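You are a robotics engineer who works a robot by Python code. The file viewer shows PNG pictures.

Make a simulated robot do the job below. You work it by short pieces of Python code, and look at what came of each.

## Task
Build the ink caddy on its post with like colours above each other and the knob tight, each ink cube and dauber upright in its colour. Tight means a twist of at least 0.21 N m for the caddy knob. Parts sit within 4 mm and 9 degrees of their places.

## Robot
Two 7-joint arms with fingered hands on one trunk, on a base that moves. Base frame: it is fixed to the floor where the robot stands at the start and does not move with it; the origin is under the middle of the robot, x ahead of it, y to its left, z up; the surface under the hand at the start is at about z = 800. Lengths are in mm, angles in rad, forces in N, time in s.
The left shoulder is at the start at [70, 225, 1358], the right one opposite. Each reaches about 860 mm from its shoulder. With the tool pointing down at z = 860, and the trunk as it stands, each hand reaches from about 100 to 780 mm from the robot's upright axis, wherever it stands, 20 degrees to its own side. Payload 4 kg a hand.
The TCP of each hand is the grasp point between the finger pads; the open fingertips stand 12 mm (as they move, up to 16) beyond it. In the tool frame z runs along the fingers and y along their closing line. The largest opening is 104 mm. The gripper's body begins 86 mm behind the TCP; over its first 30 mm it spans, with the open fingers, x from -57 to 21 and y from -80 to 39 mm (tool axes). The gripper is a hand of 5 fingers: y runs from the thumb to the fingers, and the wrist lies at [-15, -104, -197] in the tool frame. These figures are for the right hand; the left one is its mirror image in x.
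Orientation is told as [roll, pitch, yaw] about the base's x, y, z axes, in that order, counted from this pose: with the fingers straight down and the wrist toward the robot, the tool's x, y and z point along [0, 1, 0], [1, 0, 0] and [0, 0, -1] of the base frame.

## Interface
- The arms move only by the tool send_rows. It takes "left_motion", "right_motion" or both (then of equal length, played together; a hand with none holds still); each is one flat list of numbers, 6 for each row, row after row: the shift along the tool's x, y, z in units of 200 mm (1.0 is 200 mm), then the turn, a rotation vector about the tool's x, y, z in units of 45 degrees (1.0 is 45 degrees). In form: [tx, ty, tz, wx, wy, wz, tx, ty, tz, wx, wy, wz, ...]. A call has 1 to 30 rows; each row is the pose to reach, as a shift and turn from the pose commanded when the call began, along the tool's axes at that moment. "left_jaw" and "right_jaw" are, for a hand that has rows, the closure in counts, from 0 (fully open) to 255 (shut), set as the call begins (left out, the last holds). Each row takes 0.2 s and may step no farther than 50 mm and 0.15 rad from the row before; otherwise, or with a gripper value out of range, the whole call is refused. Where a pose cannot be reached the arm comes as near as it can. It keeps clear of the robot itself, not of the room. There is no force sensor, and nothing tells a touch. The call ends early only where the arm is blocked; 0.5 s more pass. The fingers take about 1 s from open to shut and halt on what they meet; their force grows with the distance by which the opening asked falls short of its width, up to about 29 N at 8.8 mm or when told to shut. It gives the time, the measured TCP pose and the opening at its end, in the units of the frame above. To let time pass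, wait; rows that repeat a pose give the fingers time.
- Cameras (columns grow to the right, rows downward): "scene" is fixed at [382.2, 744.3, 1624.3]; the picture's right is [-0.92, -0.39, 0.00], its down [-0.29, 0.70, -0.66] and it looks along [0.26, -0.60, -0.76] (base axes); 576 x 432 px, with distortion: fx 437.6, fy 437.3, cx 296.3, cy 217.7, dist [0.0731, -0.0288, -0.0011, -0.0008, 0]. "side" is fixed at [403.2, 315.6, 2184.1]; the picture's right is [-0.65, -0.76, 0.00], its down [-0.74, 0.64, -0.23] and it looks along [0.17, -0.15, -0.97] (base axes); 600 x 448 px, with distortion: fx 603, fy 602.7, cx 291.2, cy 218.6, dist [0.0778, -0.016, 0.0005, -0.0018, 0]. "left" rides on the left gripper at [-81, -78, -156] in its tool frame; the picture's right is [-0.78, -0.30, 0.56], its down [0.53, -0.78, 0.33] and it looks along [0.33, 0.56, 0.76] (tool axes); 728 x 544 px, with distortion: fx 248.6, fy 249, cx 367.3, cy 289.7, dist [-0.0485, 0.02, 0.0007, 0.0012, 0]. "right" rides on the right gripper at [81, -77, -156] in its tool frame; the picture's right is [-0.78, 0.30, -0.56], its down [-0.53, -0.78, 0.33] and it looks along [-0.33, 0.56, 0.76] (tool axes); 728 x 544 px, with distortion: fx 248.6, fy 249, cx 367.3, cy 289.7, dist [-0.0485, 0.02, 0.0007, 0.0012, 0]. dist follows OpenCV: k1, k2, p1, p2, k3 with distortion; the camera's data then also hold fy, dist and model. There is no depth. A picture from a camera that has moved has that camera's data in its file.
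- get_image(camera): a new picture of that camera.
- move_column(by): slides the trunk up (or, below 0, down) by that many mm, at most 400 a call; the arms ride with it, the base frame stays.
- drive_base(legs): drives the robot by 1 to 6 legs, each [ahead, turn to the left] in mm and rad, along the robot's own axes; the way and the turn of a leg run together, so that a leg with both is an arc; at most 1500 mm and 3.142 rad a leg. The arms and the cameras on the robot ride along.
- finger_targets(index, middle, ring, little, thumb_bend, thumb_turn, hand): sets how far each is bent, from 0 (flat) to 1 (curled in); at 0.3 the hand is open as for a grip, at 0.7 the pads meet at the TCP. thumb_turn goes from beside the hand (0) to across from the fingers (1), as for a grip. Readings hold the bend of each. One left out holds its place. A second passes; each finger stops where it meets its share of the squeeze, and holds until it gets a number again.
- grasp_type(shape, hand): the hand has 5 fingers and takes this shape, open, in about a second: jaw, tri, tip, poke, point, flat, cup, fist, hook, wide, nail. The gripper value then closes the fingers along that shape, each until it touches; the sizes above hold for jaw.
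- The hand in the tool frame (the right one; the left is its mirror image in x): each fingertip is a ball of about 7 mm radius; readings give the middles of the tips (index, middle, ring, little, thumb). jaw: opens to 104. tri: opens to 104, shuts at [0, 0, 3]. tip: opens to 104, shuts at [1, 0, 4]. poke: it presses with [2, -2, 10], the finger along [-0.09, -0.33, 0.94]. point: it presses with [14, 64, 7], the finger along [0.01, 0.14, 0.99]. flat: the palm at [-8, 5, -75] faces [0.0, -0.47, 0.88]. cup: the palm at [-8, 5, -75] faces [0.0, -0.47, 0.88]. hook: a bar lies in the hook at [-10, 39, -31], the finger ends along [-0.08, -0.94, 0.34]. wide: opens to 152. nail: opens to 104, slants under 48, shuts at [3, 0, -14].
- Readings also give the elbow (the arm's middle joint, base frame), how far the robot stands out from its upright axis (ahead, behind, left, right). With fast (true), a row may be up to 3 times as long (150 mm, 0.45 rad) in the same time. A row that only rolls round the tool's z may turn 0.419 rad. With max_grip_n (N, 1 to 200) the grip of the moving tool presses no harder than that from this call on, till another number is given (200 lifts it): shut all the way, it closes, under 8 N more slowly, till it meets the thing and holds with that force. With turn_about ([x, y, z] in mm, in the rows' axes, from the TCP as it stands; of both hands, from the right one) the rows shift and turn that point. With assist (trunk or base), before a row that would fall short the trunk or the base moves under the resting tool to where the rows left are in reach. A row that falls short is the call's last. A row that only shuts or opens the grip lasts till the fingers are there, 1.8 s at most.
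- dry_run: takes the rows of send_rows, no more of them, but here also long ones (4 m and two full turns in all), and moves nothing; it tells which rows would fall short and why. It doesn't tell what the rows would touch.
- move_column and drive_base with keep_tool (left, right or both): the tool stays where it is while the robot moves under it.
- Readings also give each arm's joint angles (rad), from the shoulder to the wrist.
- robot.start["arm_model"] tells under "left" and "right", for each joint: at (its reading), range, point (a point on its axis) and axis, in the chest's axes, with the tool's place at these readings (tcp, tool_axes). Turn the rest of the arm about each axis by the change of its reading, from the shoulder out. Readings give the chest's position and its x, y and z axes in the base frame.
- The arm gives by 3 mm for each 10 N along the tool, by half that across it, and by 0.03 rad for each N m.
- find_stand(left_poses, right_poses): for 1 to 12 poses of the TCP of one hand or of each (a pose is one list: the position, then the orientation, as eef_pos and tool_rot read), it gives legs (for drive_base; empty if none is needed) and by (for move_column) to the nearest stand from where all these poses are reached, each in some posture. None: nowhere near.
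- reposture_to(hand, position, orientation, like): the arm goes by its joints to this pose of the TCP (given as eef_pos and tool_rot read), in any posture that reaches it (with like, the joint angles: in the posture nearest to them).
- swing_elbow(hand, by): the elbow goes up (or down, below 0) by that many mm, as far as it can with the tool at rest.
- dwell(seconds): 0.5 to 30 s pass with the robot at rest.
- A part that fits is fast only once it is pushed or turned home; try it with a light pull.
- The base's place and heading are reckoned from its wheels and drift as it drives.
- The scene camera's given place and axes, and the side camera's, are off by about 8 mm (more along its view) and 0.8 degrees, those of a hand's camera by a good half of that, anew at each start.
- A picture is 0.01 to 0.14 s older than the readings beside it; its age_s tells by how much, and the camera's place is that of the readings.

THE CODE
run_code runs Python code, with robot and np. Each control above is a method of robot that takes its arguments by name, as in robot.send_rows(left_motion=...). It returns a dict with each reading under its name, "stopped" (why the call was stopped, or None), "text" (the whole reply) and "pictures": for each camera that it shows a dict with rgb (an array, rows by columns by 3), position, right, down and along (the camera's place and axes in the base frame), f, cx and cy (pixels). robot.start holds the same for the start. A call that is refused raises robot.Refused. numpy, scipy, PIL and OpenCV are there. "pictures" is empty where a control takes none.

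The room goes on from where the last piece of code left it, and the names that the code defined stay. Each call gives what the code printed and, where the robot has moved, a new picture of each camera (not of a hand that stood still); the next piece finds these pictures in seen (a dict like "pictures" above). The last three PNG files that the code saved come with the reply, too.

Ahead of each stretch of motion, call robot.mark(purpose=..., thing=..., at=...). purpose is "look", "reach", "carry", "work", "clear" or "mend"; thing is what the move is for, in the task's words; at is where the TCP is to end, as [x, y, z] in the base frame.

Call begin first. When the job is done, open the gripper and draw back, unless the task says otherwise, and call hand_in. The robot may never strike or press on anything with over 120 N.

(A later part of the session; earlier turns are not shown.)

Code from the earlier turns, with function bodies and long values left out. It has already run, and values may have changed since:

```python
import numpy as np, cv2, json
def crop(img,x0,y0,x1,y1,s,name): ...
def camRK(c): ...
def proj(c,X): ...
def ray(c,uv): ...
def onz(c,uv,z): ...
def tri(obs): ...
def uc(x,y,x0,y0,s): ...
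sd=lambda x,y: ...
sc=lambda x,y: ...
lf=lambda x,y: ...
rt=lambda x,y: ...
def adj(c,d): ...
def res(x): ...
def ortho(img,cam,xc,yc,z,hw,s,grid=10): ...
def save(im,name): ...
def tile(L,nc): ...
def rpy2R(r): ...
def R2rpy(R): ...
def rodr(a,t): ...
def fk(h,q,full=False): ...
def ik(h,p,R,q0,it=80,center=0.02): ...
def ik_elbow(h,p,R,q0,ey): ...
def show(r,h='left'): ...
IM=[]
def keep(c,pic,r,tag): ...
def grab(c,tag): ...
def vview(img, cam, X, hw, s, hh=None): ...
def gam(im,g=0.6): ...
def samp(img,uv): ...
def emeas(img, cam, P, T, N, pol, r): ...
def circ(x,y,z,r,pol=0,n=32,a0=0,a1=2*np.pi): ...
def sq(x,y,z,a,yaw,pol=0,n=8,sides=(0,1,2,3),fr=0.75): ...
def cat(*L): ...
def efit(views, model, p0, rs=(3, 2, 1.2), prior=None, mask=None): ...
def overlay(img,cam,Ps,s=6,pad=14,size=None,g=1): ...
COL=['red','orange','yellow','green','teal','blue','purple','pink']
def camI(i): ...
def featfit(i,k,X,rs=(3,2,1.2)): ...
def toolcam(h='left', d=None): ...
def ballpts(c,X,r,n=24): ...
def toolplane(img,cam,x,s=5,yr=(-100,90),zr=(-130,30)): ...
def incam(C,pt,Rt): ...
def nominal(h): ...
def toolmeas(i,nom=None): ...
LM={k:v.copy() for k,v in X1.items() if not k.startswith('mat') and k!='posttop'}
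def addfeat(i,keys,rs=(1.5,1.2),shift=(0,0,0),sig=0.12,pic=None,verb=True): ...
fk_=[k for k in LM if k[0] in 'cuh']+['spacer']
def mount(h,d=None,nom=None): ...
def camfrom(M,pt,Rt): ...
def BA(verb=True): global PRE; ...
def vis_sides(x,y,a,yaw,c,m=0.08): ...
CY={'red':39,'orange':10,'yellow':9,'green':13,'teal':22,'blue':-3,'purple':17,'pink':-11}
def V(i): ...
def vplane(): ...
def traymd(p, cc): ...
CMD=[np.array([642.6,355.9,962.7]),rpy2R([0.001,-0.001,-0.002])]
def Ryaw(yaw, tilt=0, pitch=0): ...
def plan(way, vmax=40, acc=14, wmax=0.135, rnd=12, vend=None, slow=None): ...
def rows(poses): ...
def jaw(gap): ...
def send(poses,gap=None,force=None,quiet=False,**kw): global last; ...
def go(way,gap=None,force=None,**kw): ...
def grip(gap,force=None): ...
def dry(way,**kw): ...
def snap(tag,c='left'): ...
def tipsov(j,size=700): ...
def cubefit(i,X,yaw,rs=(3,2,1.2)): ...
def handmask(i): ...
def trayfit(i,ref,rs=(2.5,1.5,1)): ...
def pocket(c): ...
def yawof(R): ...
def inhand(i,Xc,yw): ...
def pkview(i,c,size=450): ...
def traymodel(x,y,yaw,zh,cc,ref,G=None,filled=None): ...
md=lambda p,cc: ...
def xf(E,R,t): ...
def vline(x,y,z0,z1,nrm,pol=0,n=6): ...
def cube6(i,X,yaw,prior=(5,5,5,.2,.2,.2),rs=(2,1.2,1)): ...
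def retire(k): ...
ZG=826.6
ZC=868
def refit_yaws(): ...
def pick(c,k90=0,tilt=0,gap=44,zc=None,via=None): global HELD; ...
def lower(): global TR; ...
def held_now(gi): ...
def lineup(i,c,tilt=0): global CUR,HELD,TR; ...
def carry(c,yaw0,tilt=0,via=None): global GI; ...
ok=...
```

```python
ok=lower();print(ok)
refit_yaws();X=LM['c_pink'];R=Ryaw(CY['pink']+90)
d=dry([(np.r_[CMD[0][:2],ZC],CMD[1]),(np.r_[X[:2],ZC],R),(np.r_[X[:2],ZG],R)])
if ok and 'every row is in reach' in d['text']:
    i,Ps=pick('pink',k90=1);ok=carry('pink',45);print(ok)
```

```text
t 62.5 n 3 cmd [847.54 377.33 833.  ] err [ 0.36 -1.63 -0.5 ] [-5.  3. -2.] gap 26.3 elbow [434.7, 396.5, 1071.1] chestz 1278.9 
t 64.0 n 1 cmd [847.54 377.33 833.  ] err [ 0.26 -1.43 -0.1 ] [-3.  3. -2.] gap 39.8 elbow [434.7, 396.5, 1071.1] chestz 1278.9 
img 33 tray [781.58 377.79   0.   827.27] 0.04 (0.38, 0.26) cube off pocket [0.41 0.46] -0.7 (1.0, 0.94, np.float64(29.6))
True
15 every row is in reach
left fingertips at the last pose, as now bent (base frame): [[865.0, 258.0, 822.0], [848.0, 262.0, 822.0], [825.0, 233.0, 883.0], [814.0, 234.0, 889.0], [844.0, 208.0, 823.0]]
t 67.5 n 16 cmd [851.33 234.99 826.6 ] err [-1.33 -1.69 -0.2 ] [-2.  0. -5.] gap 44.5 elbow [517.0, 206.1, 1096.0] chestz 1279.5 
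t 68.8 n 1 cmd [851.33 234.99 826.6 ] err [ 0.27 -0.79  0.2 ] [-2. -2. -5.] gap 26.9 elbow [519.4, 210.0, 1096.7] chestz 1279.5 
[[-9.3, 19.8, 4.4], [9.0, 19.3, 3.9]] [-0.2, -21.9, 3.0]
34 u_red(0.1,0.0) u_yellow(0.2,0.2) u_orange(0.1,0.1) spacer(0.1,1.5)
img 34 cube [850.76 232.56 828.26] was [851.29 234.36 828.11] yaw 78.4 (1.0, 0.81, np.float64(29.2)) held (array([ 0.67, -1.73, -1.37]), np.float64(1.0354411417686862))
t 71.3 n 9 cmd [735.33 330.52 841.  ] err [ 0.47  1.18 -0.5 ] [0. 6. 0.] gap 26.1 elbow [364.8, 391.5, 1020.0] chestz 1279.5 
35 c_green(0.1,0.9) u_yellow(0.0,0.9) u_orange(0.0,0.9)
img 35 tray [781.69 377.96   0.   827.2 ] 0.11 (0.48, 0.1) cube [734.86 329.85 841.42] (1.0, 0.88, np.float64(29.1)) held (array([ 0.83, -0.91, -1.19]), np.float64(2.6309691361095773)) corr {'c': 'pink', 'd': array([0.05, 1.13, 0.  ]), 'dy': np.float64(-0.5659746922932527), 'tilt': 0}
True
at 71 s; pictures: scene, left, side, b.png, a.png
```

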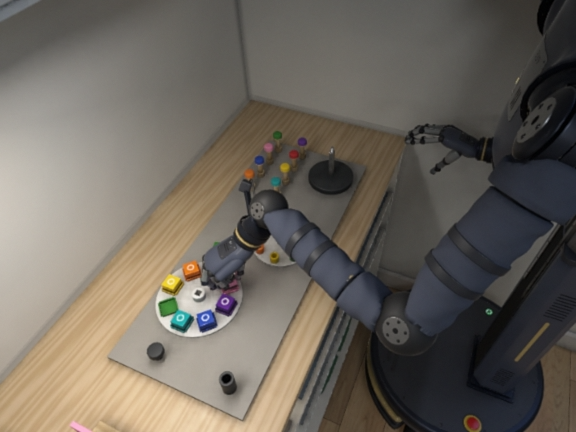

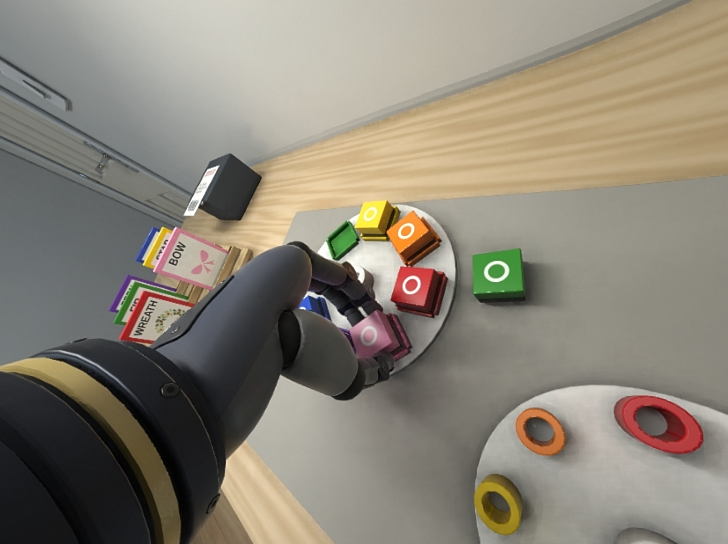

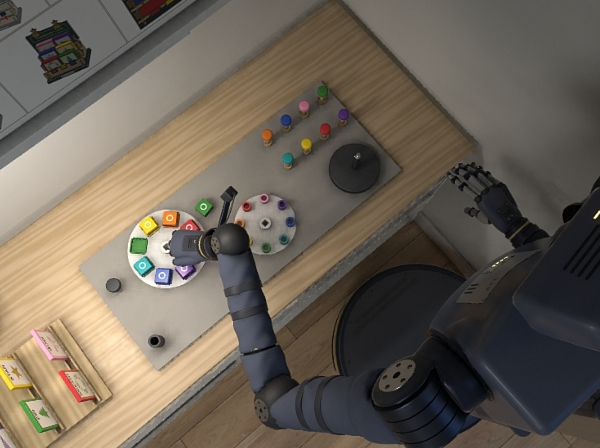

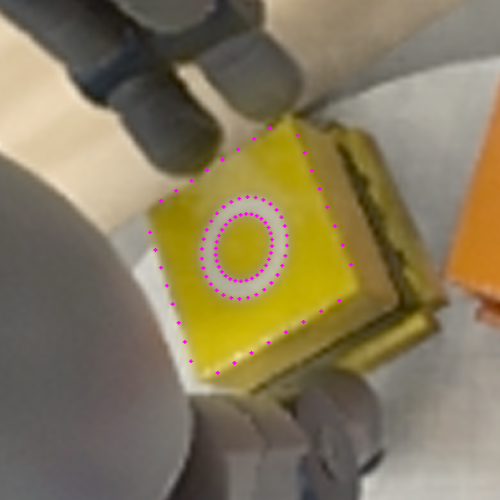

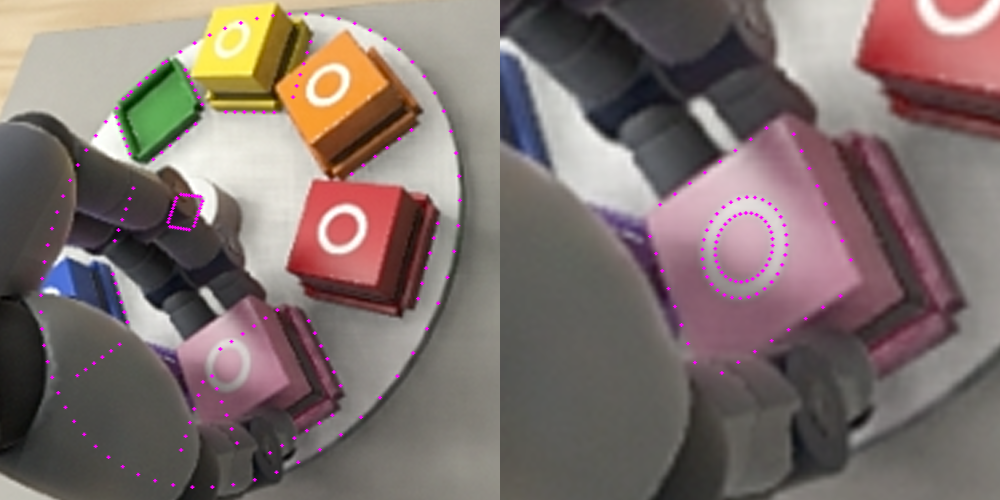

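```python
ok=lower();print(ok)
if ok:
    refit_yaws();i,Ps=pick('green');ok=carry('green',45);print(ok)
```

```text
t 72.3 n 3 cmd [735.38 331.65 833.  ] err [-0.48 -0.15 -0.3 ] [1. 6. 2.] gap 26.1 elbow [365.4, 391.3, 1018.2] chestz 1279.0 
t 73.8 n 1 cmd [735.38 331.65 833.  ] err [-0.28 -0.45 -0.3 ] [1. 5. 1.] gap 38.3 elbow [365.4, 391.3, 1018.2] chestz 1279.0 
img 36 tray [781.69 377.91   0.   827.2 ] 0.09 (0.43, 0.11) cube off pocket [-0.01  0.41] 0.0 (1.0, 0.84, np.float64(29.3))
True
t 76.1 n 9 cmd [800.78 255.88 826.6 ] err [0.42 0.12 0.6 ] [ 1.  2. -4.] gap 43.4 elbow [409.3, 367.0, 1032.2] chestz 1279.0 
t 77.6 n 1 cmd [800.78 255.88 826.6 ] err [0.62 0.22 0.9 ] [ 1.  2. -4.] gap 25.6 elbow [409.3, 367.0, 1032.2] chestz 1279.0 
[[-8.9, 18.8, 4.0], [8.0, 18.8, 4.6]] [-0.3, -21.8, 3.7]
37 u_pink(0.5,-0.3) u_orange(0.5,-0.2)
img 37 cube [801.3  256.   828.18] was [800.12 255.73 828.17] yaw 13.6 (1.0, 0.88, np.float64(29.0)) held (array([-0.06, -0.12, -0.75]), np.float64(1.3702965145622557))
t 79.9 n 9 cmd [828.61 425.04 841.  ] err [ 0.59 -0.34 -1.8 ] [-4. -1. -6.] gap 25.7 elbow [431.8, 385.7, 1057.5] chestz 1277.9 
38 
img 38 tray [781.5  376.6    0.   827.24] 0.05 (0.3, 0.29) cube [829.42 423.74 839.93] (1.0, 0.72, np.float64(29.0)) held (array([ 0.04, -0.17, -0.71]), np.float64(3.558011603714128)) corr {'c': 'green', 'd': array([-1.08, -0.21,  0.  ]), 'dy': np.float64(-0.9080091224152227), 'tilt': 0}
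True
at 80 s; pictures: scene, left, side, b.png, a.png
```

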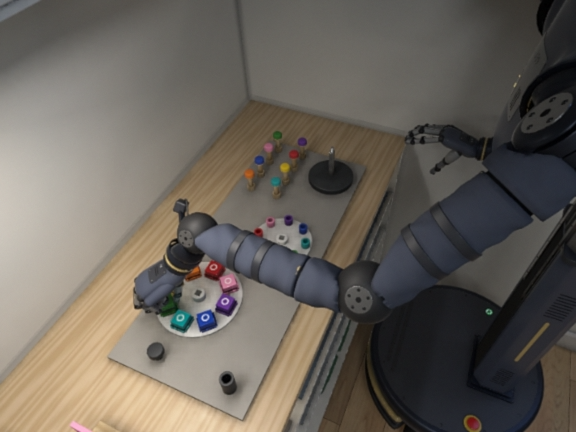

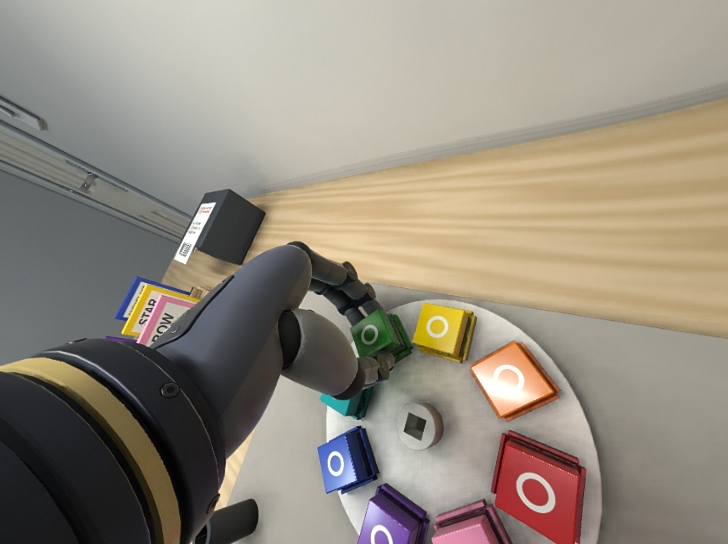

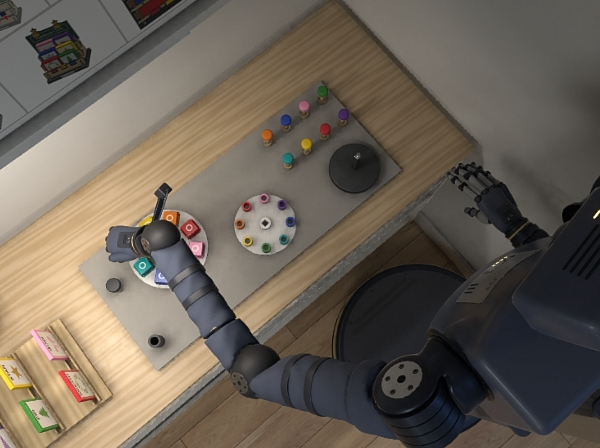

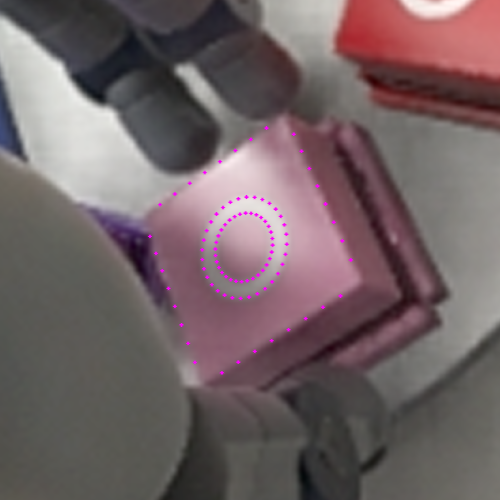

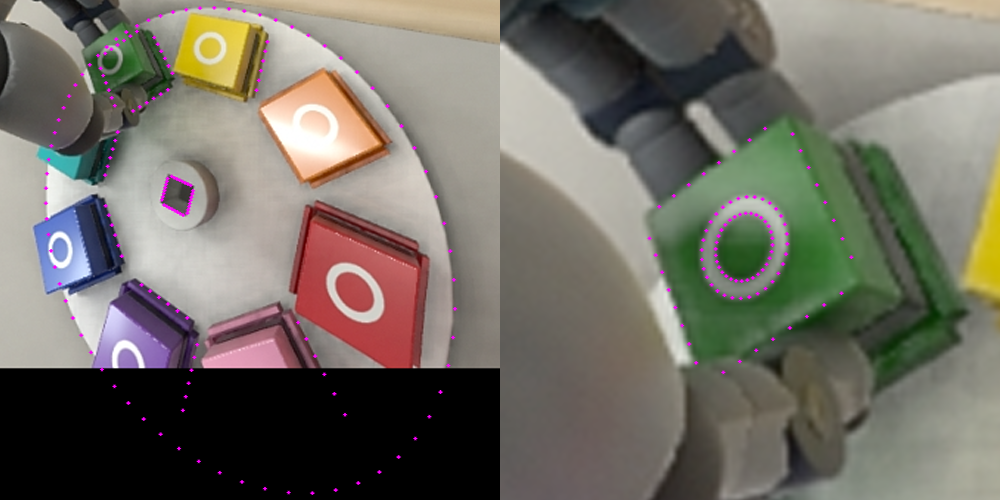

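```python
ok=lower();print(ok)
# solid-of-revolution outline model for daubers: sharp circles and side lines
def cylside(x,y,z0,z1,r,cc,pol=0,n=6):
    v=cc[1][:2]-[x,y];d=np.linalg.norm(v);a=np.arctan2(v[1],v[0]);b=np.arccos(min(r/d,1));E=[]
    for s_ in(1,-1):
        nn=np.array([np.cos(a+s_*b),np.sin(a+s_*b),0]);E.append(vline(x+r*nn[0],y+r*nn[1],z0,z1,nn,pol,n))
    return cat(*E)
def arc(x,y,z,r,cc,near,half=80,pol=0,n=16):
    v=cc[1][:2]-[x,y];a=np.arctan2(v[1],v[0])+(0 if near else np.pi);h=np.radians(half)
    return circ(x,y,z,r,pol,n,a-h,a+h)
save(gam(tile([vview(*V(19),np.r_[LM['d_'+c][:2],842],24,8,42) for c in('teal','yellow','red')],3),.7),'a.png')
save(gam(tile([vview(*V(10),(648,-73,865),40,7,62),vview(*V(19),(648,-73,865),40,7,62)],2),.7),'c.png')
```

```text
t 80.9 n 3 cmd [827.53 424.83 833.  ] err [-0.33 -1.13 -0.5 ] [-1.  0. -1.] gap 26.0 elbow [431.5, 385.0, 1057.0] chestz 1279.1 
t 82.4 n 1 cmd [827.53 424.83 833.  ] err [-0.63 -0.83 -0.5 ] [-3.  0.  2.] gap 38.4 elbow [431.5, 385.0, 1057.0] chestz 1279.1 
img 39 tray [780.3  376.29  -0.   827.24] -0.16 (0.28, 0.32) cube off pocket [-0.06  0.74] -2.4 (1.0, 0.78, np.float64(28.6))
True
at 82 s; pictures: scene, left, side, b.png, a.png, c.png
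```

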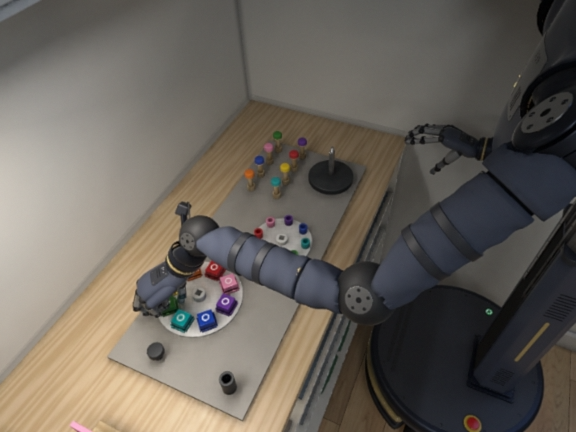

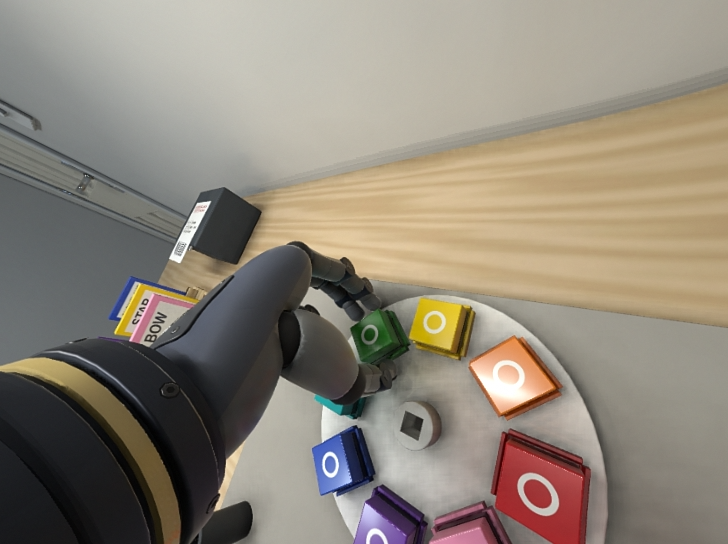

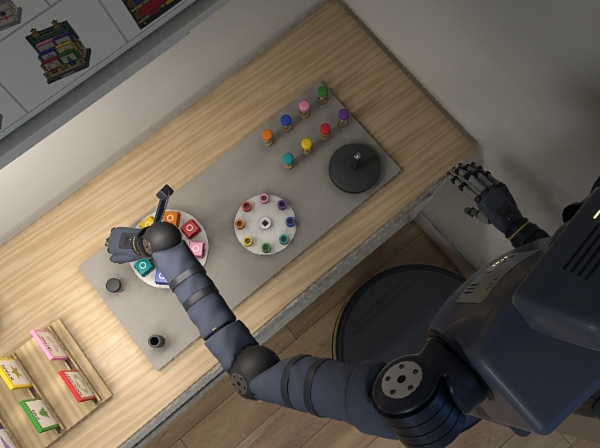

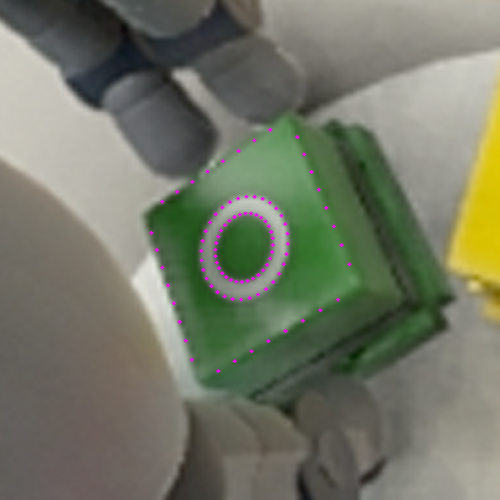

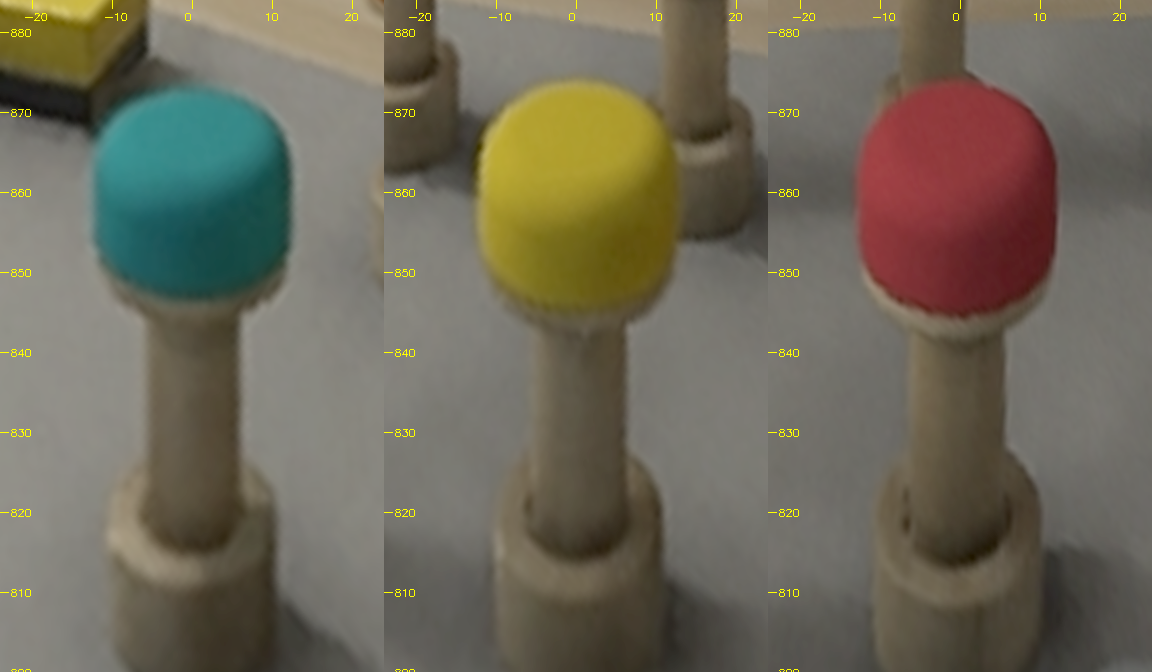

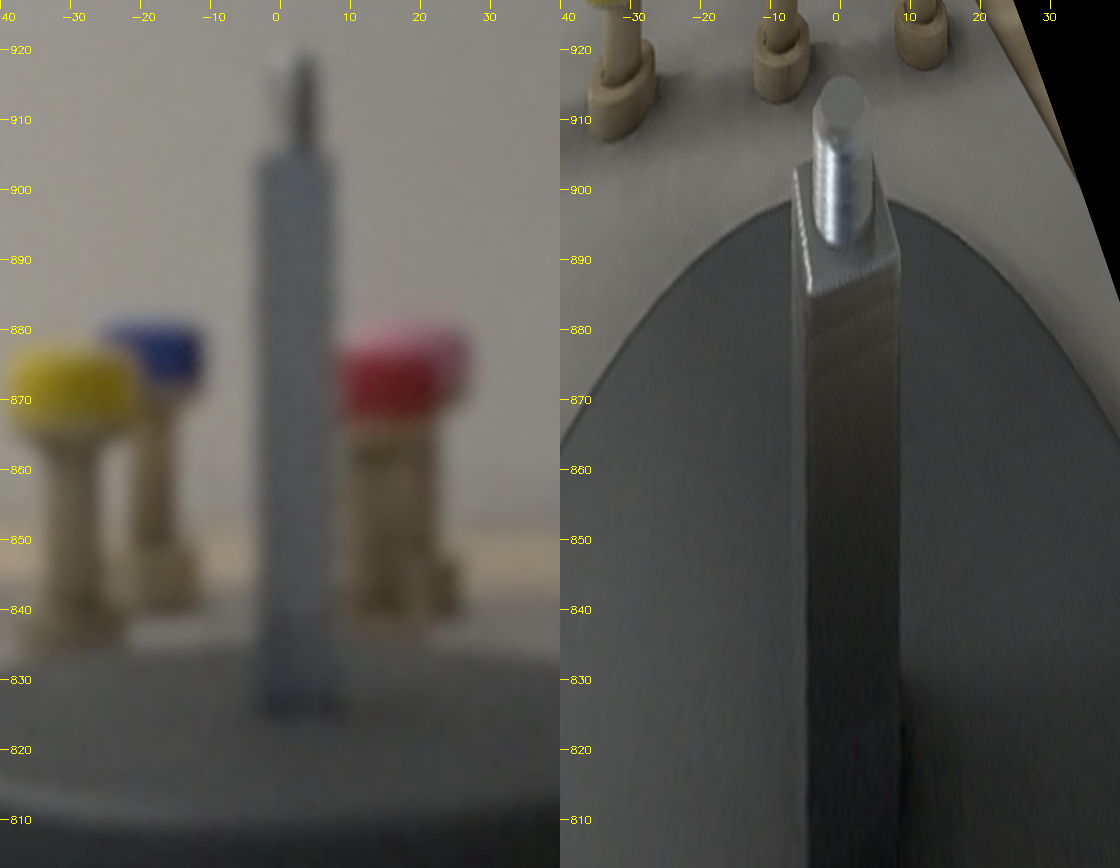

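```python
ZM=LM['c_teal'][2]-21
# head radius, head bottom, head top, top rounding, handle radius, holder radius, holder top (heights above the mat)
DG=np.array([12.3,49.5,60,3.0,5.8,10.3,14.])
def headmodel(x,y,z0,cc,G,ref,handle=True,holder=True):
    # z0: foot height of the dauber. Outline of the rounded top from tangent points
    v=cc[1]-np.r_[ref[:2],ref[2]+55];el=np.arctan2(v[2],np.linalg.norm(v[:2]));a0=np.arctan2(v[1],v[0])
    a=a0+np.pi+np.radians(np.linspace(-88,88,22));ph=np.arctan2(-np.cos(el)*np.cos(a-a0),np.sin(el))
    N=np.stack([np.cos(a)*np.cos(ph),np.sin(a)*np.cos(ph),np.sin(ph)],1);rr=G[0]-G[3]
    P=np.stack([x+rr*np.cos(a),y+rr*np.sin(a),np.full(len(a),z0+G[2]-G[3])],1)+G[3]*N
    vh=v/np.linalg.norm(v);T=np.cross(N,vh);T/=np.linalg.norm(T,axis=1,keepdims=True)
    E=[(P,T,N,np.zeros(len(a))),cylside(x,y,z0+G[1]+1,z0+G[2]-G[3],G[0],cc,n=4),arc(x,y,z0+G[1],G[0],cc,True,70)]
    if handle:
        top=G[1]-3-11*np.tan(el)
        if top>G[6]+10: E.append(cylside(x,y,z0+G[6]+8,z0+top,G[4],cc,n=6))
    if holder: E+= [cylside(x,y,z0+2,z0+G[6]-2,G[5],cc,n=4),arc(x,y,z0,G[5],cc,True,70,n=10)]
    return cat(*E)
def inview(i,X,m=25):
    C=camI(i);d=(X-C[1])
    if d@C[0][2]<40: return False
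    u=proj(C,X)[0];H,W=IM[i]['pic']['rgb'].shape[:2]
    return m<u[0]<W-m and m<u[1]<H-m and np.linalg.norm(ray(C,u)[1][0]-d/np.linalg.norm(d))<.01
L=[]
for c in ('teal','orange','yellow'):
    X=LM['d_'+c];ii=[i for i in (2,7,9,19,29,31,37) if inview(i,X)];ref=np.r_[X[:2],ZM]
    md=lambda p,cc:headmodel(p[0],p[1],ZM,cc,np.r_[p[2:],14],ref)
    p,inl,med=efit([V(i) for i in ii],md,np.r_[X[:2],DG[:6]],(2,1.5,1,1));print(c,ii,X,p,inl,med)
    for i in ii[-4:]: L.append(overlay(*V(i),md(p,camI(i))[0],size=330,pad=4,g=.7))
save(tile(L,4),'a.png')
```

```text
Traceback (most recent call last):
  File "code37", line 27, in <module>
    p,inl,med=efit([V(i) for i in ii],md,np.r_[X[:2],DG[:6]],(2,1.5,1,1));print(c,ii,X,p,inl,med)
              ~~~~^^^^^^^^^^^^^^^^^^^^^^^^^^^^^^^^^^^^^^^^^^^^^^^^^^^^^^^
  File "code12", line 47, in efit
    s=least_squares(f,p,loss='cauchy',f_scale=0.3 if r<1.5 else 0.7);p=s.x
  File "code12", line 44, in f
    o=[w*((proj(v[1],model(x,v[1])[0])-q)*n).sum(1) for v,(q,n,w) in zip(views,M)]
           ~~~~~~~~~~~~~~~~~~~~~~~~~~~^~
ValueError: operands could not be broadcast together with shapes (64,2) (76,2)
at 82 s; pictures: none, as the robot has not moved
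```

```python
def headmodel(x,y,z0,cc,G,ref,handle=True,holder=True):
    v=cc[1]-np.r_[ref[:2],ref[2]+55];el=np.arctan2(v[2],np.linalg.norm(v[:2]));a0=np.arctan2(v[1],v[0])
    a=a0+np.pi+np.radians(np.linspace(-88,88,22));ph=np.arctan2(-np.cos(el)*np.cos(a-a0),np.sin(el))
    N=np.stack([np.cos(a)*np.cos(ph),np.sin(a)*np.cos(ph),np.sin(ph)],1);rr=G[0]-G[3]
    P=np.stack([x+rr*np.cos(a),y+rr*np.sin(a),np.full(len(a),z0+G[2]-G[3])],1)+G[3]*N
    vh=v/np.linalg.norm(v);T=np.cross(N,vh);T/=np.linalg.norm(T,axis=1,keepdims=True)
    E=[(P,T,N,np.zeros(len(a))),cylside(x,y,z0+G[1]+1,z0+G[2]-G[3],G[0],cc,n=4),arc(x,y,z0+G[1],G[0],cc,True,70)]
    if handle:
        top=46-11*np.tan(el)
        if top>24: E.append(cylside(x,y,z0+22,z0+top,G[4],cc,n=6))
    if holder: E+= [cylside(x,y,z0+2,z0+12,G[5],cc,n=4),arc(x,y,z0,G[5],cc,True,70,n=10)]
    return cat(*E)
L=[];Gs=[]
for c in ('teal','orange','yellow'):
    X=LM['d_'+c];ii=[i for i in (2,7,9,19,29,31,37) if inview(i,X)];ref=np.r_[X[:2],ZM]
    md=lambda p,cc:headmodel(p[0],p[1],ZM,cc,np.r_[p[2:],14],ref)
    p,inl,med=efit([V(i) for i in ii],md,np.r_[X[:2],DG[:6]],(2,1.5,1,1));print(c,ii,X,p,inl,med);Gs.append(p[2:])
    for i in ii[-4:]: L.append(overlay(*V(i),md(p,camI(i))[0],size=330,pad=4,g=.7))
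save(tile(L,4),'a.png');print(ZM)
```

```text
teal [2, 7, 9, 19, 31] [752.68  39.48 861.11] [752.81  39.37  12.45  47.98  61.04   5.53   5.95  10.78] 0.8586956521739131 0.15560025742413486
orange [2, 7, 9, 19, 29, 31] [827.55  38.32 861.11] [827.99  38.12  12.39  47.77  60.83   4.87   5.88  10.48] 0.8603603603603603 0.15168243710767293
yellow [2, 7, 19] [751.7  -16.31 861.12] [751.71 -16.62  12.46  48.69  61.54   6.48   6.05  10.76] 0.7807017543859649 0.15815073795374512
807.1610758499703
at 82 s; pictures: a.png
```

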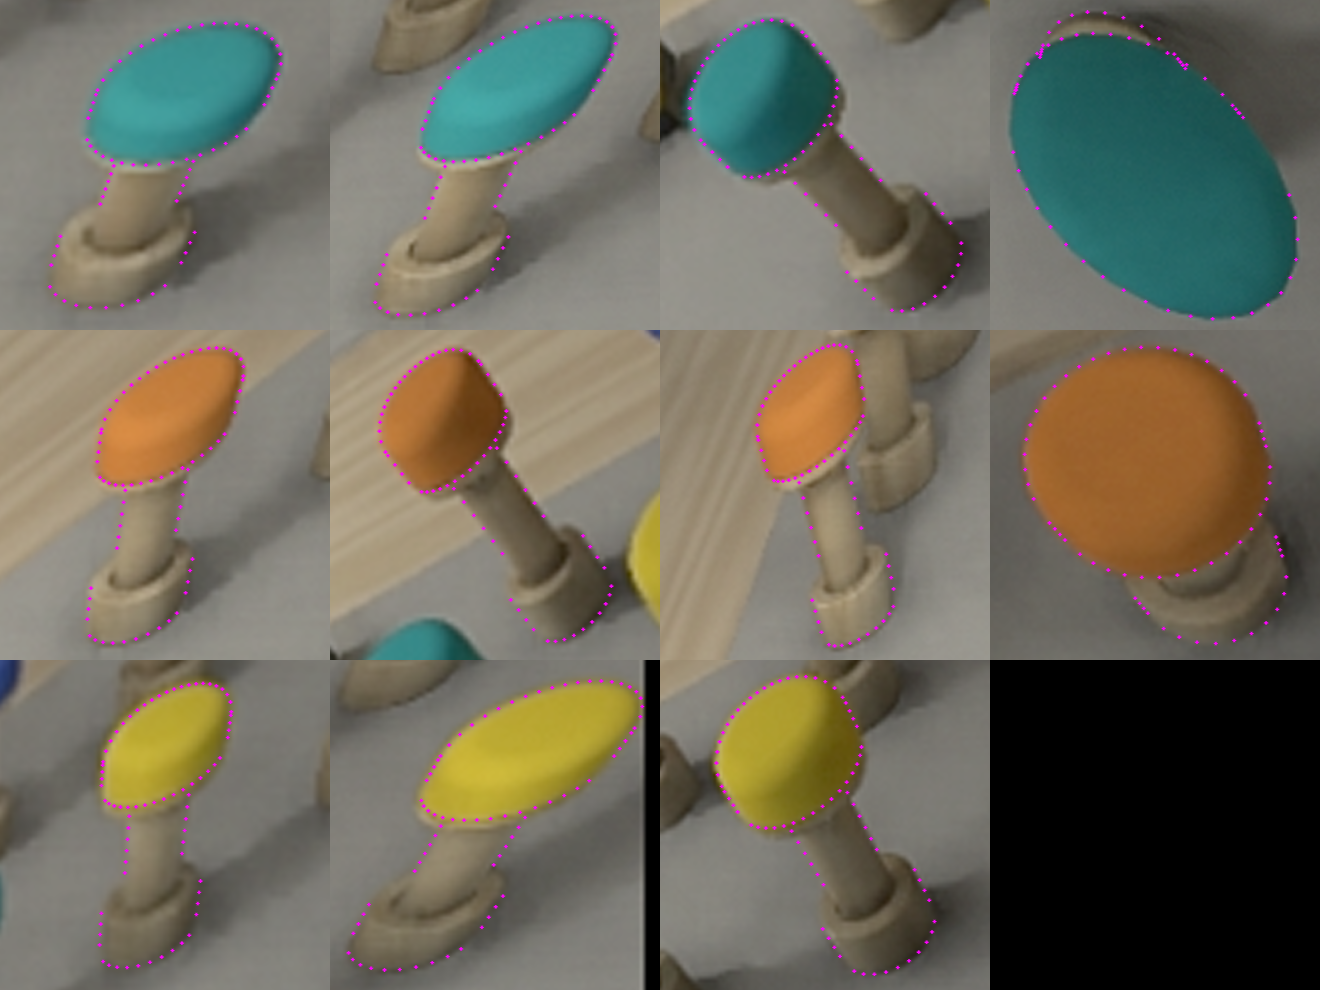

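```python
DG=np.array([12.42,48,61,5.2,5.9,10.6,14.])
_ff=featfit
def featfit(i,k,X,rs=(3,2,1.2)):
    if not k.startswith('d_'): return _ff(i,k,X,rs)
    z0=X[2]-54;ref=np.r_[X[:2],z0];md=lambda p,cc:headmodel(p[0],p[1],z0,cc,DG,ref,False,False)
    p,inl,med=efit([V(i)],md,X[:2],rs);return p,inl,med,md(p,camI(i))[0]
dk=['d_'+c for c in COL];fk_+=dk
for i in (2,7,9,19,23,24,29,30,31,37): addfeat(i,dk,rs=(2,1.5,1.2),sig=0.2)
for i in (4,8,10): addfeat(i,dk,rs=(2.5,1.5,1.2),sig=0.35)
BA()
for i in (2,7,9,19,29,30,31,37): addfeat(i,dk,rs=(1.5,1.2),sig=0.2,verb=False)
for i in (4,8,10): addfeat(i,dk+['c_teal'],rs=(1.5,1.2),sig=0.35)
sdl=BA();print({k:LM[k].round(1).tolist() for k in dk},LM['c_teal'])
ZM=LM['c_teal'][2]-21
def postmodel(p,cc,ref,base=True,zlo=None,stud=True):
    x,y,yaw,a,zs,zb,Rb,rs_,zt=p;E=[]
    v=cc[1]-np.r_[ref[:2],ref[4]];ns=[np.array([np.cos(ref[2]+k*np.pi/2),np.sin(ref[2]+k*np.pi/2),0]) for k in range(4)]
    vs=[k for k in range(4) if ns[k]@v>6];el=np.arctan2(v[2],np.linalg.norm(v[:2]));close=np.linalg.norm(v)<260
    for k in range(4):
        sil=(k in vs)!=((k+1)%4 in vs);both=(k in vs)and((k+1)%4 in vs)
        if sil or (both and close):
            b=yaw+k*np.pi/2+np.pi/4;nn=np.array([np.cos(b),np.sin(b),0]);E.append(vline(x+(a/1.4142-.15)*nn[0],y+(a/1.4142-.15)*nn[1],zlo or ref[5]+4,ref[4]-3,nn if sil else np.cross(nn,[0,0,1.]),0,14))
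    if close:
        E.append(sq(x,y,zs,a,yaw,0,sides=vs))
        if zlo is None: E.append(sq(x,y,zb,a,yaw,1,sides=vs,n=5))
    if stud: E.append(cylside(x,y,ref[4]+3,ref[4]+11,rs_,cc,n=5))
    if base:
        if el>0.9: E.append(circ(x,y,zb-.6,Rb-.2,0,48))
        else: E+=[arc(x,y,zb-.5,Rb-.3,cc,False,75,1,24),arc(x,y,ZM,Rb,cc,True,75,1,24)]
    return cat(*E)
ref=np.array([650,-73,0.0,11,902,ZM+16,60,3.7,916])
X=onz(camI(19),[uc(482,446,428,100,4)],902)[0];print('shoulder ray at 902',X,onz(camI(19),[uc(492,772,428,100,4)],824)[0])
ref[:2]=X[:2]
ii=(19,2,10,8,0)
md=lambda p,cc:postmodel(p,cc,ref)
p,inl,med=efit([V(i) for i in ii],md,ref,(4,3,2,1.2,1));print(p,np.degrees(p[2]),inl,med)
save(tile([overlay(*V(i),md(p,camI(i))[0],size=660,pad=4,g=.6) for i in ii[:4]],2),'a.png')
```

```text
2 d_red(-0.3,0.3) d_orange(0.2,-0.3) d_teal(0.0,-0.1) d_blue(0.1,-0.0)
7 d_orange(0.6,-0.3) d_teal(0.2,-0.1) d_blue(0.1,0.1)
9 d_orange(0.3,-0.1) d_teal(0.1,0.0)
19 d_red(-0.3,0.3) d_orange(0.5,-0.3) d_teal(0.1,-0.1) d_blue(0.0,0.1) d_purple(-0.4,0.1)
23 
24 
29 d_orange(0.4,0.0)
30 
31 d_orange(0.5,-0.2) d_teal(0.2,-0.1) d_blue(0.1,0.1)
37 
4 
8 
10 
chi2 158 dof 460 pre [-0.8  -0.59 -1.27] left mount [ -78.63  -78.83 -155.59] [-1.32  3.76 -0.02 -6.19 -4.3  -5.12] sd [0.39 0.35 0.67 0.77 0.65 0.85]
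pose devs {32: [-0.4, 0.6, 0.2, -0.1, -0.1, -0.5], 33: [0.1, 0.5, -0.3, 0.2, -0.1, -0.4], 34: [-0.4, 0.2, -0.3, -0.3, -0.1, 1.2], 35: [-0.0, -0.8, -0.1, -0.0, 0.1, -0.0], 36: [0.2, 0.2, 0.7, -0.2, 0.1, 0.3], 37: [-0.5, 0.2, -0.1, 0.1, -0.0, 0.3]}
4 
8 
10 
chi2 158 dof 460 pre [-0.8  -0.59 -1.27] left mount [ -78.63  -78.83 -155.59] [-1.32  3.76 -0.02 -6.19 -4.3  -5.12] sd [0.39 0.35 0.67 0.77 0.65 0.85]
pose devs {32: [-0.4, 0.6, 0.2, -0.1, -0.1, -0.5], 33: [0.1, 0.5, -0.3, 0.2, -0.1, -0.4], 34: [-0.4, 0.2, -0.3, -0.3, -0.1, 1.2], 35: [-0.0, -0.8, -0.1, -0.0, 0.1, -0.0], 36: [0.2, 0.2, 0.7, -0.2, 0.1, 0.3], 37: [-0.5, 0.2, -0.1, 0.1, -0.0, 0.3]}
{'d_red': [750.9, -72.8, 861.0], 'd_orange': [828.1, 38.1, 861.0], 'd_yellow': [751.7, -16.3, 861.0], 'd_green': [825.0, -129.8, 861.0], 'd_teal': [752.8, 39.4, 861.1], 'd_blue': [827.1, -18.0, 861.1], 'd_purple': [749.8, -129.0, 861.0], 'd_pink': [825.5, -74.1, 861.0]} [631.87  43.92 828.17]
shoulder ray at 902 [642.47 -72.8  902.  ] [642.25 -74.2  824.  ]
[644.11 -72.91  -0.04  11.76 902.01 823.05  60.09   3.82 916.  ] -2.355451835789181 0.4340425531914894 0.2319869860308066
at 82 s; pictures: a.png
```

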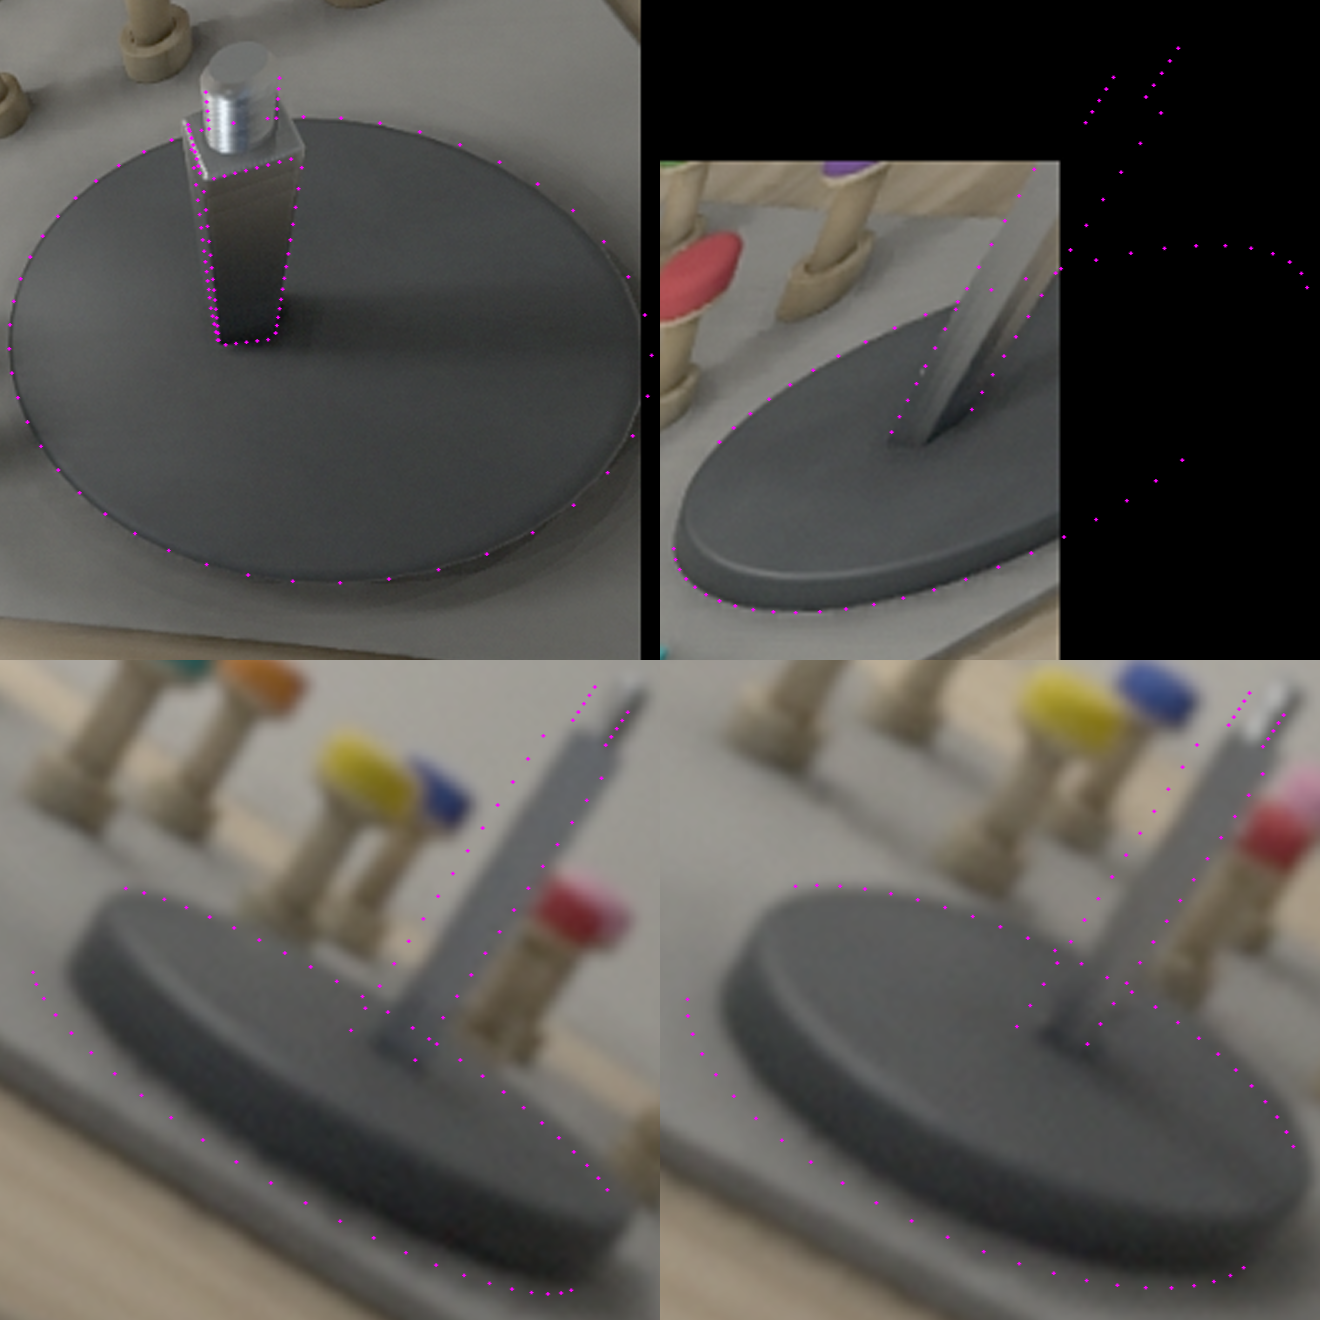

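```python
ref=np.array([644.2,-72.9,-0.04,12,904.5,823,60,3.9,918.5])
ii=(19,2,0,1)
md=lambda p,cc:postmodel(p,cc,ref)
p,inl,med=efit([V(i) for i in ii],md,ref,(3,2,1.5,1.2,1));print(p,np.degrees(p[2]),inl,med);POST=p.copy()
p1,inl,med=efit([V(19)],md,POST,(1.5,1.2,1),[5,5,1,5,5,.01,5,5,5]);print(p1,np.degrees(p1[2]),inl,med)
save(np.hstack([overlay(*V(19),postmodel(p,camI(19),ref,False)[0],size=680,pad=12,g=.6),overlay(*V(2),postmodel(p,camI(2),ref,True)[0][:28],size=680,pad=4,g=.6)]),'a.png')
save(np.hstack([gam(ortho(*V(19),644.2,-72.9,904.5,14,24,5)),gam(ortho(*V(19),644.2,-72.9,918,14,24,5))]),'b.png')
```

```text
[644.16 -72.82  -0.02  11.74 902.08 823.06  60.01   3.71 918.5 ] -1.3214052337171118 0.6197916666666666 0.2098010076822204
[643.95 -72.75  -0.02  11.74 902.42 823.06  60.05   3.69 918.5 ] -1.104666329923089 0.5634920634920635 0.1746219185201569
at 82 s; pictures: a.png, b.png
```

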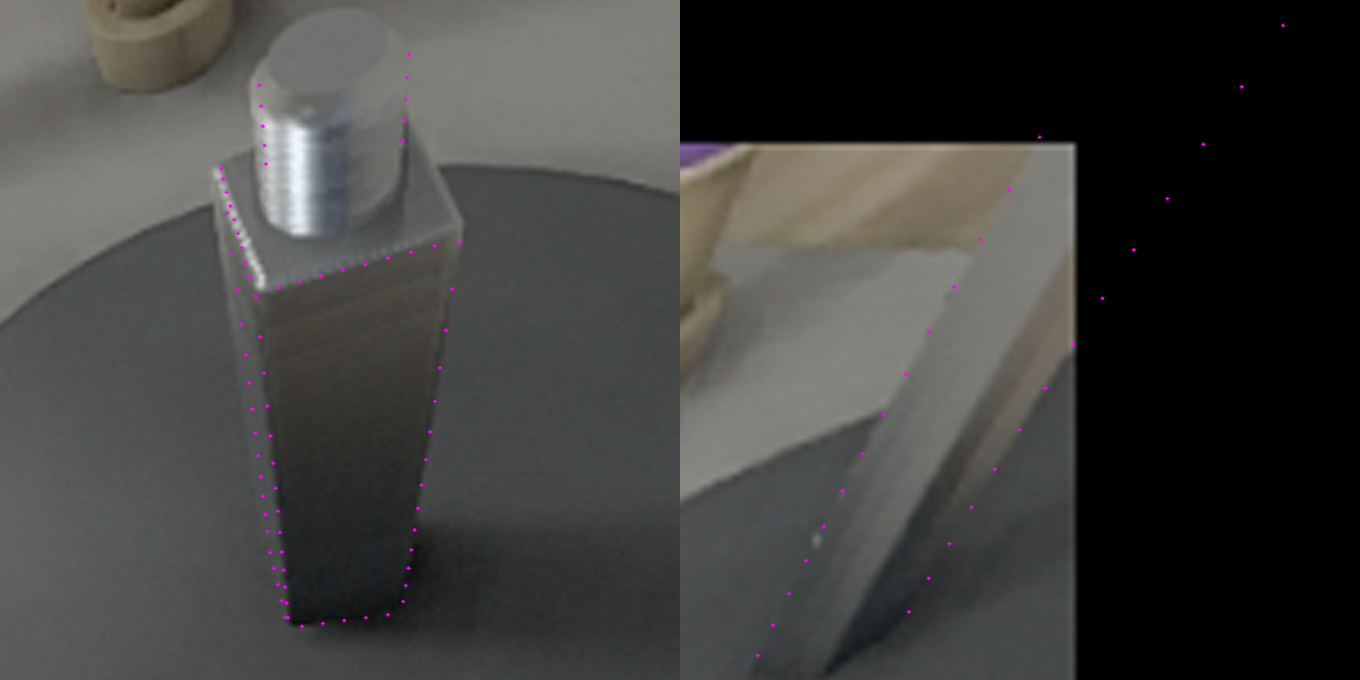

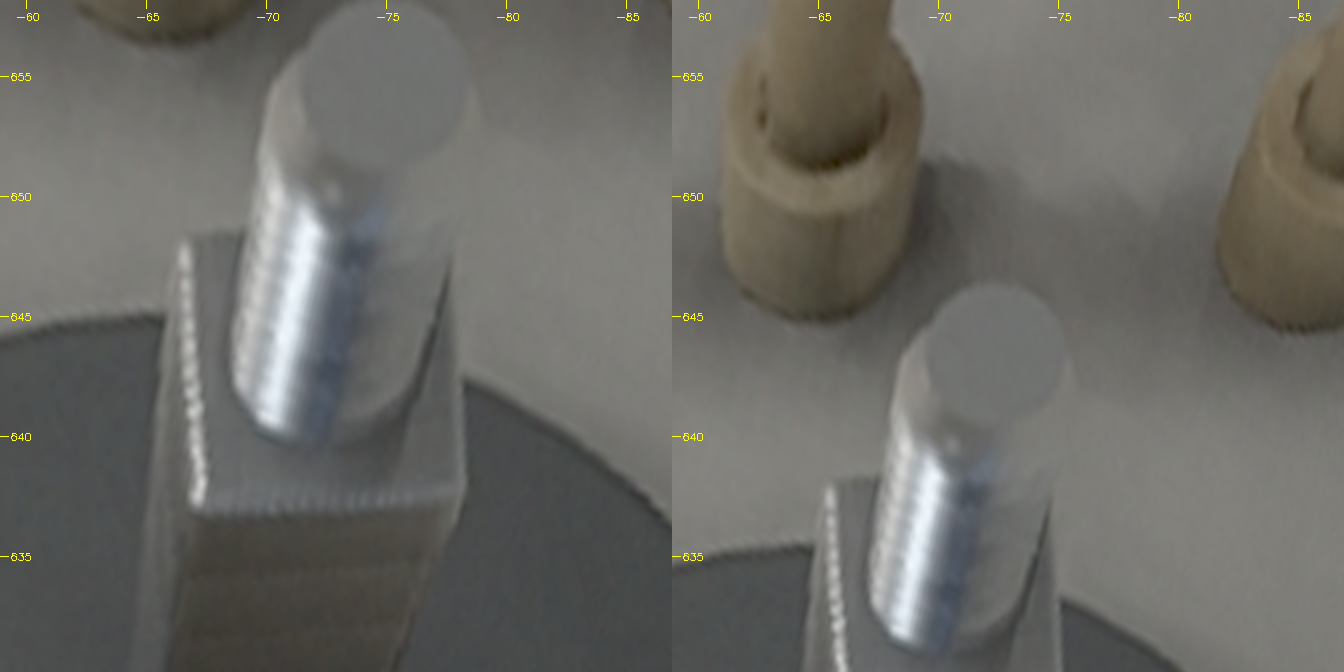

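```python
ref=np.array([644.1,-72.7,0.073,12,903,823,60,4,917])
ii=(19,2,0,1)
md=lambda p,cc:postmodel(p,cc,ref)
p,inl,med=efit([V(i) for i in ii],md,ref,(1.5,1.2,1));print(p,np.degrees(p[2]),inl,med);POST=p.copy()
p1,inl,med=efit([V(19)],md,POST,(1.5,1.2,1),[5,5,1,5,5,.01,5,5,5]);print(p1,np.degrees(p1[2]),inl,med)
L=[overlay(*V(19),postmodel(p,camI(19),ref,False)[0],size=450,pad=12,g=.6)]
for i,X,y0 in [(20,np.r_[781.8,378.2,827.2],0),(29,np.r_[781.8,378.2,827.2],0),(38,np.r_[781.5,376.6,827.2],0),(39,np.r_[780.3,376.3,827.2],0),(14,LM['hubS'],.13),(22,LM['hubS'],.13),(29,LM['hubS'],.13)]:
    m2=lambda q,cc:cat(sq(q[0],q[1],X[2],q[2],q[3],1))
    q,inl,med=efit([V(i)],m2,[X[0],X[1],12.6,y0],(2,1.2,1));print(i,q,round(np.degrees(q[3]),2),inl,round(med,2))
    if i in(20,14): L.append(gam(ortho(*V(i),q[0],q[1],X[2],18.75,12,5),.9))
save(np.hstack(L),'a.png')
```

```text
[644.02 -72.59   0.01  11.81 902.52 823.32  59.83   3.89 917.  ] 0.7045025425677494 0.6510416666666666 0.22094961819767323
[643.84 -72.52   0.02  11.82 902.85 823.32  59.84   3.87 917.  ] 1.0858760478519198 0.6428571428571429 0.16558833103696097
20 [783.1  378.61  12.83  -0.  ] -0.07 1.0 0.04
29 [782.06 377.99  12.88   0.  ] 0.21 1.0 0.04
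38 [781.65 376.88  12.83  -0.  ] -0.02 1.0 0.1
39 [780.52 376.5   12.87  -0.  ] -0.2 1.0 0.08
14 [679.07 172.61  12.93   0.13] 7.51 0.8125 0.08
22 [679.08 172.69  12.92   0.13] 7.24 1.0 0.05
29 [679.09 172.7   12.96   0.12] 7.03 1.0 0.08
at 82 s; pictures: a.png
```

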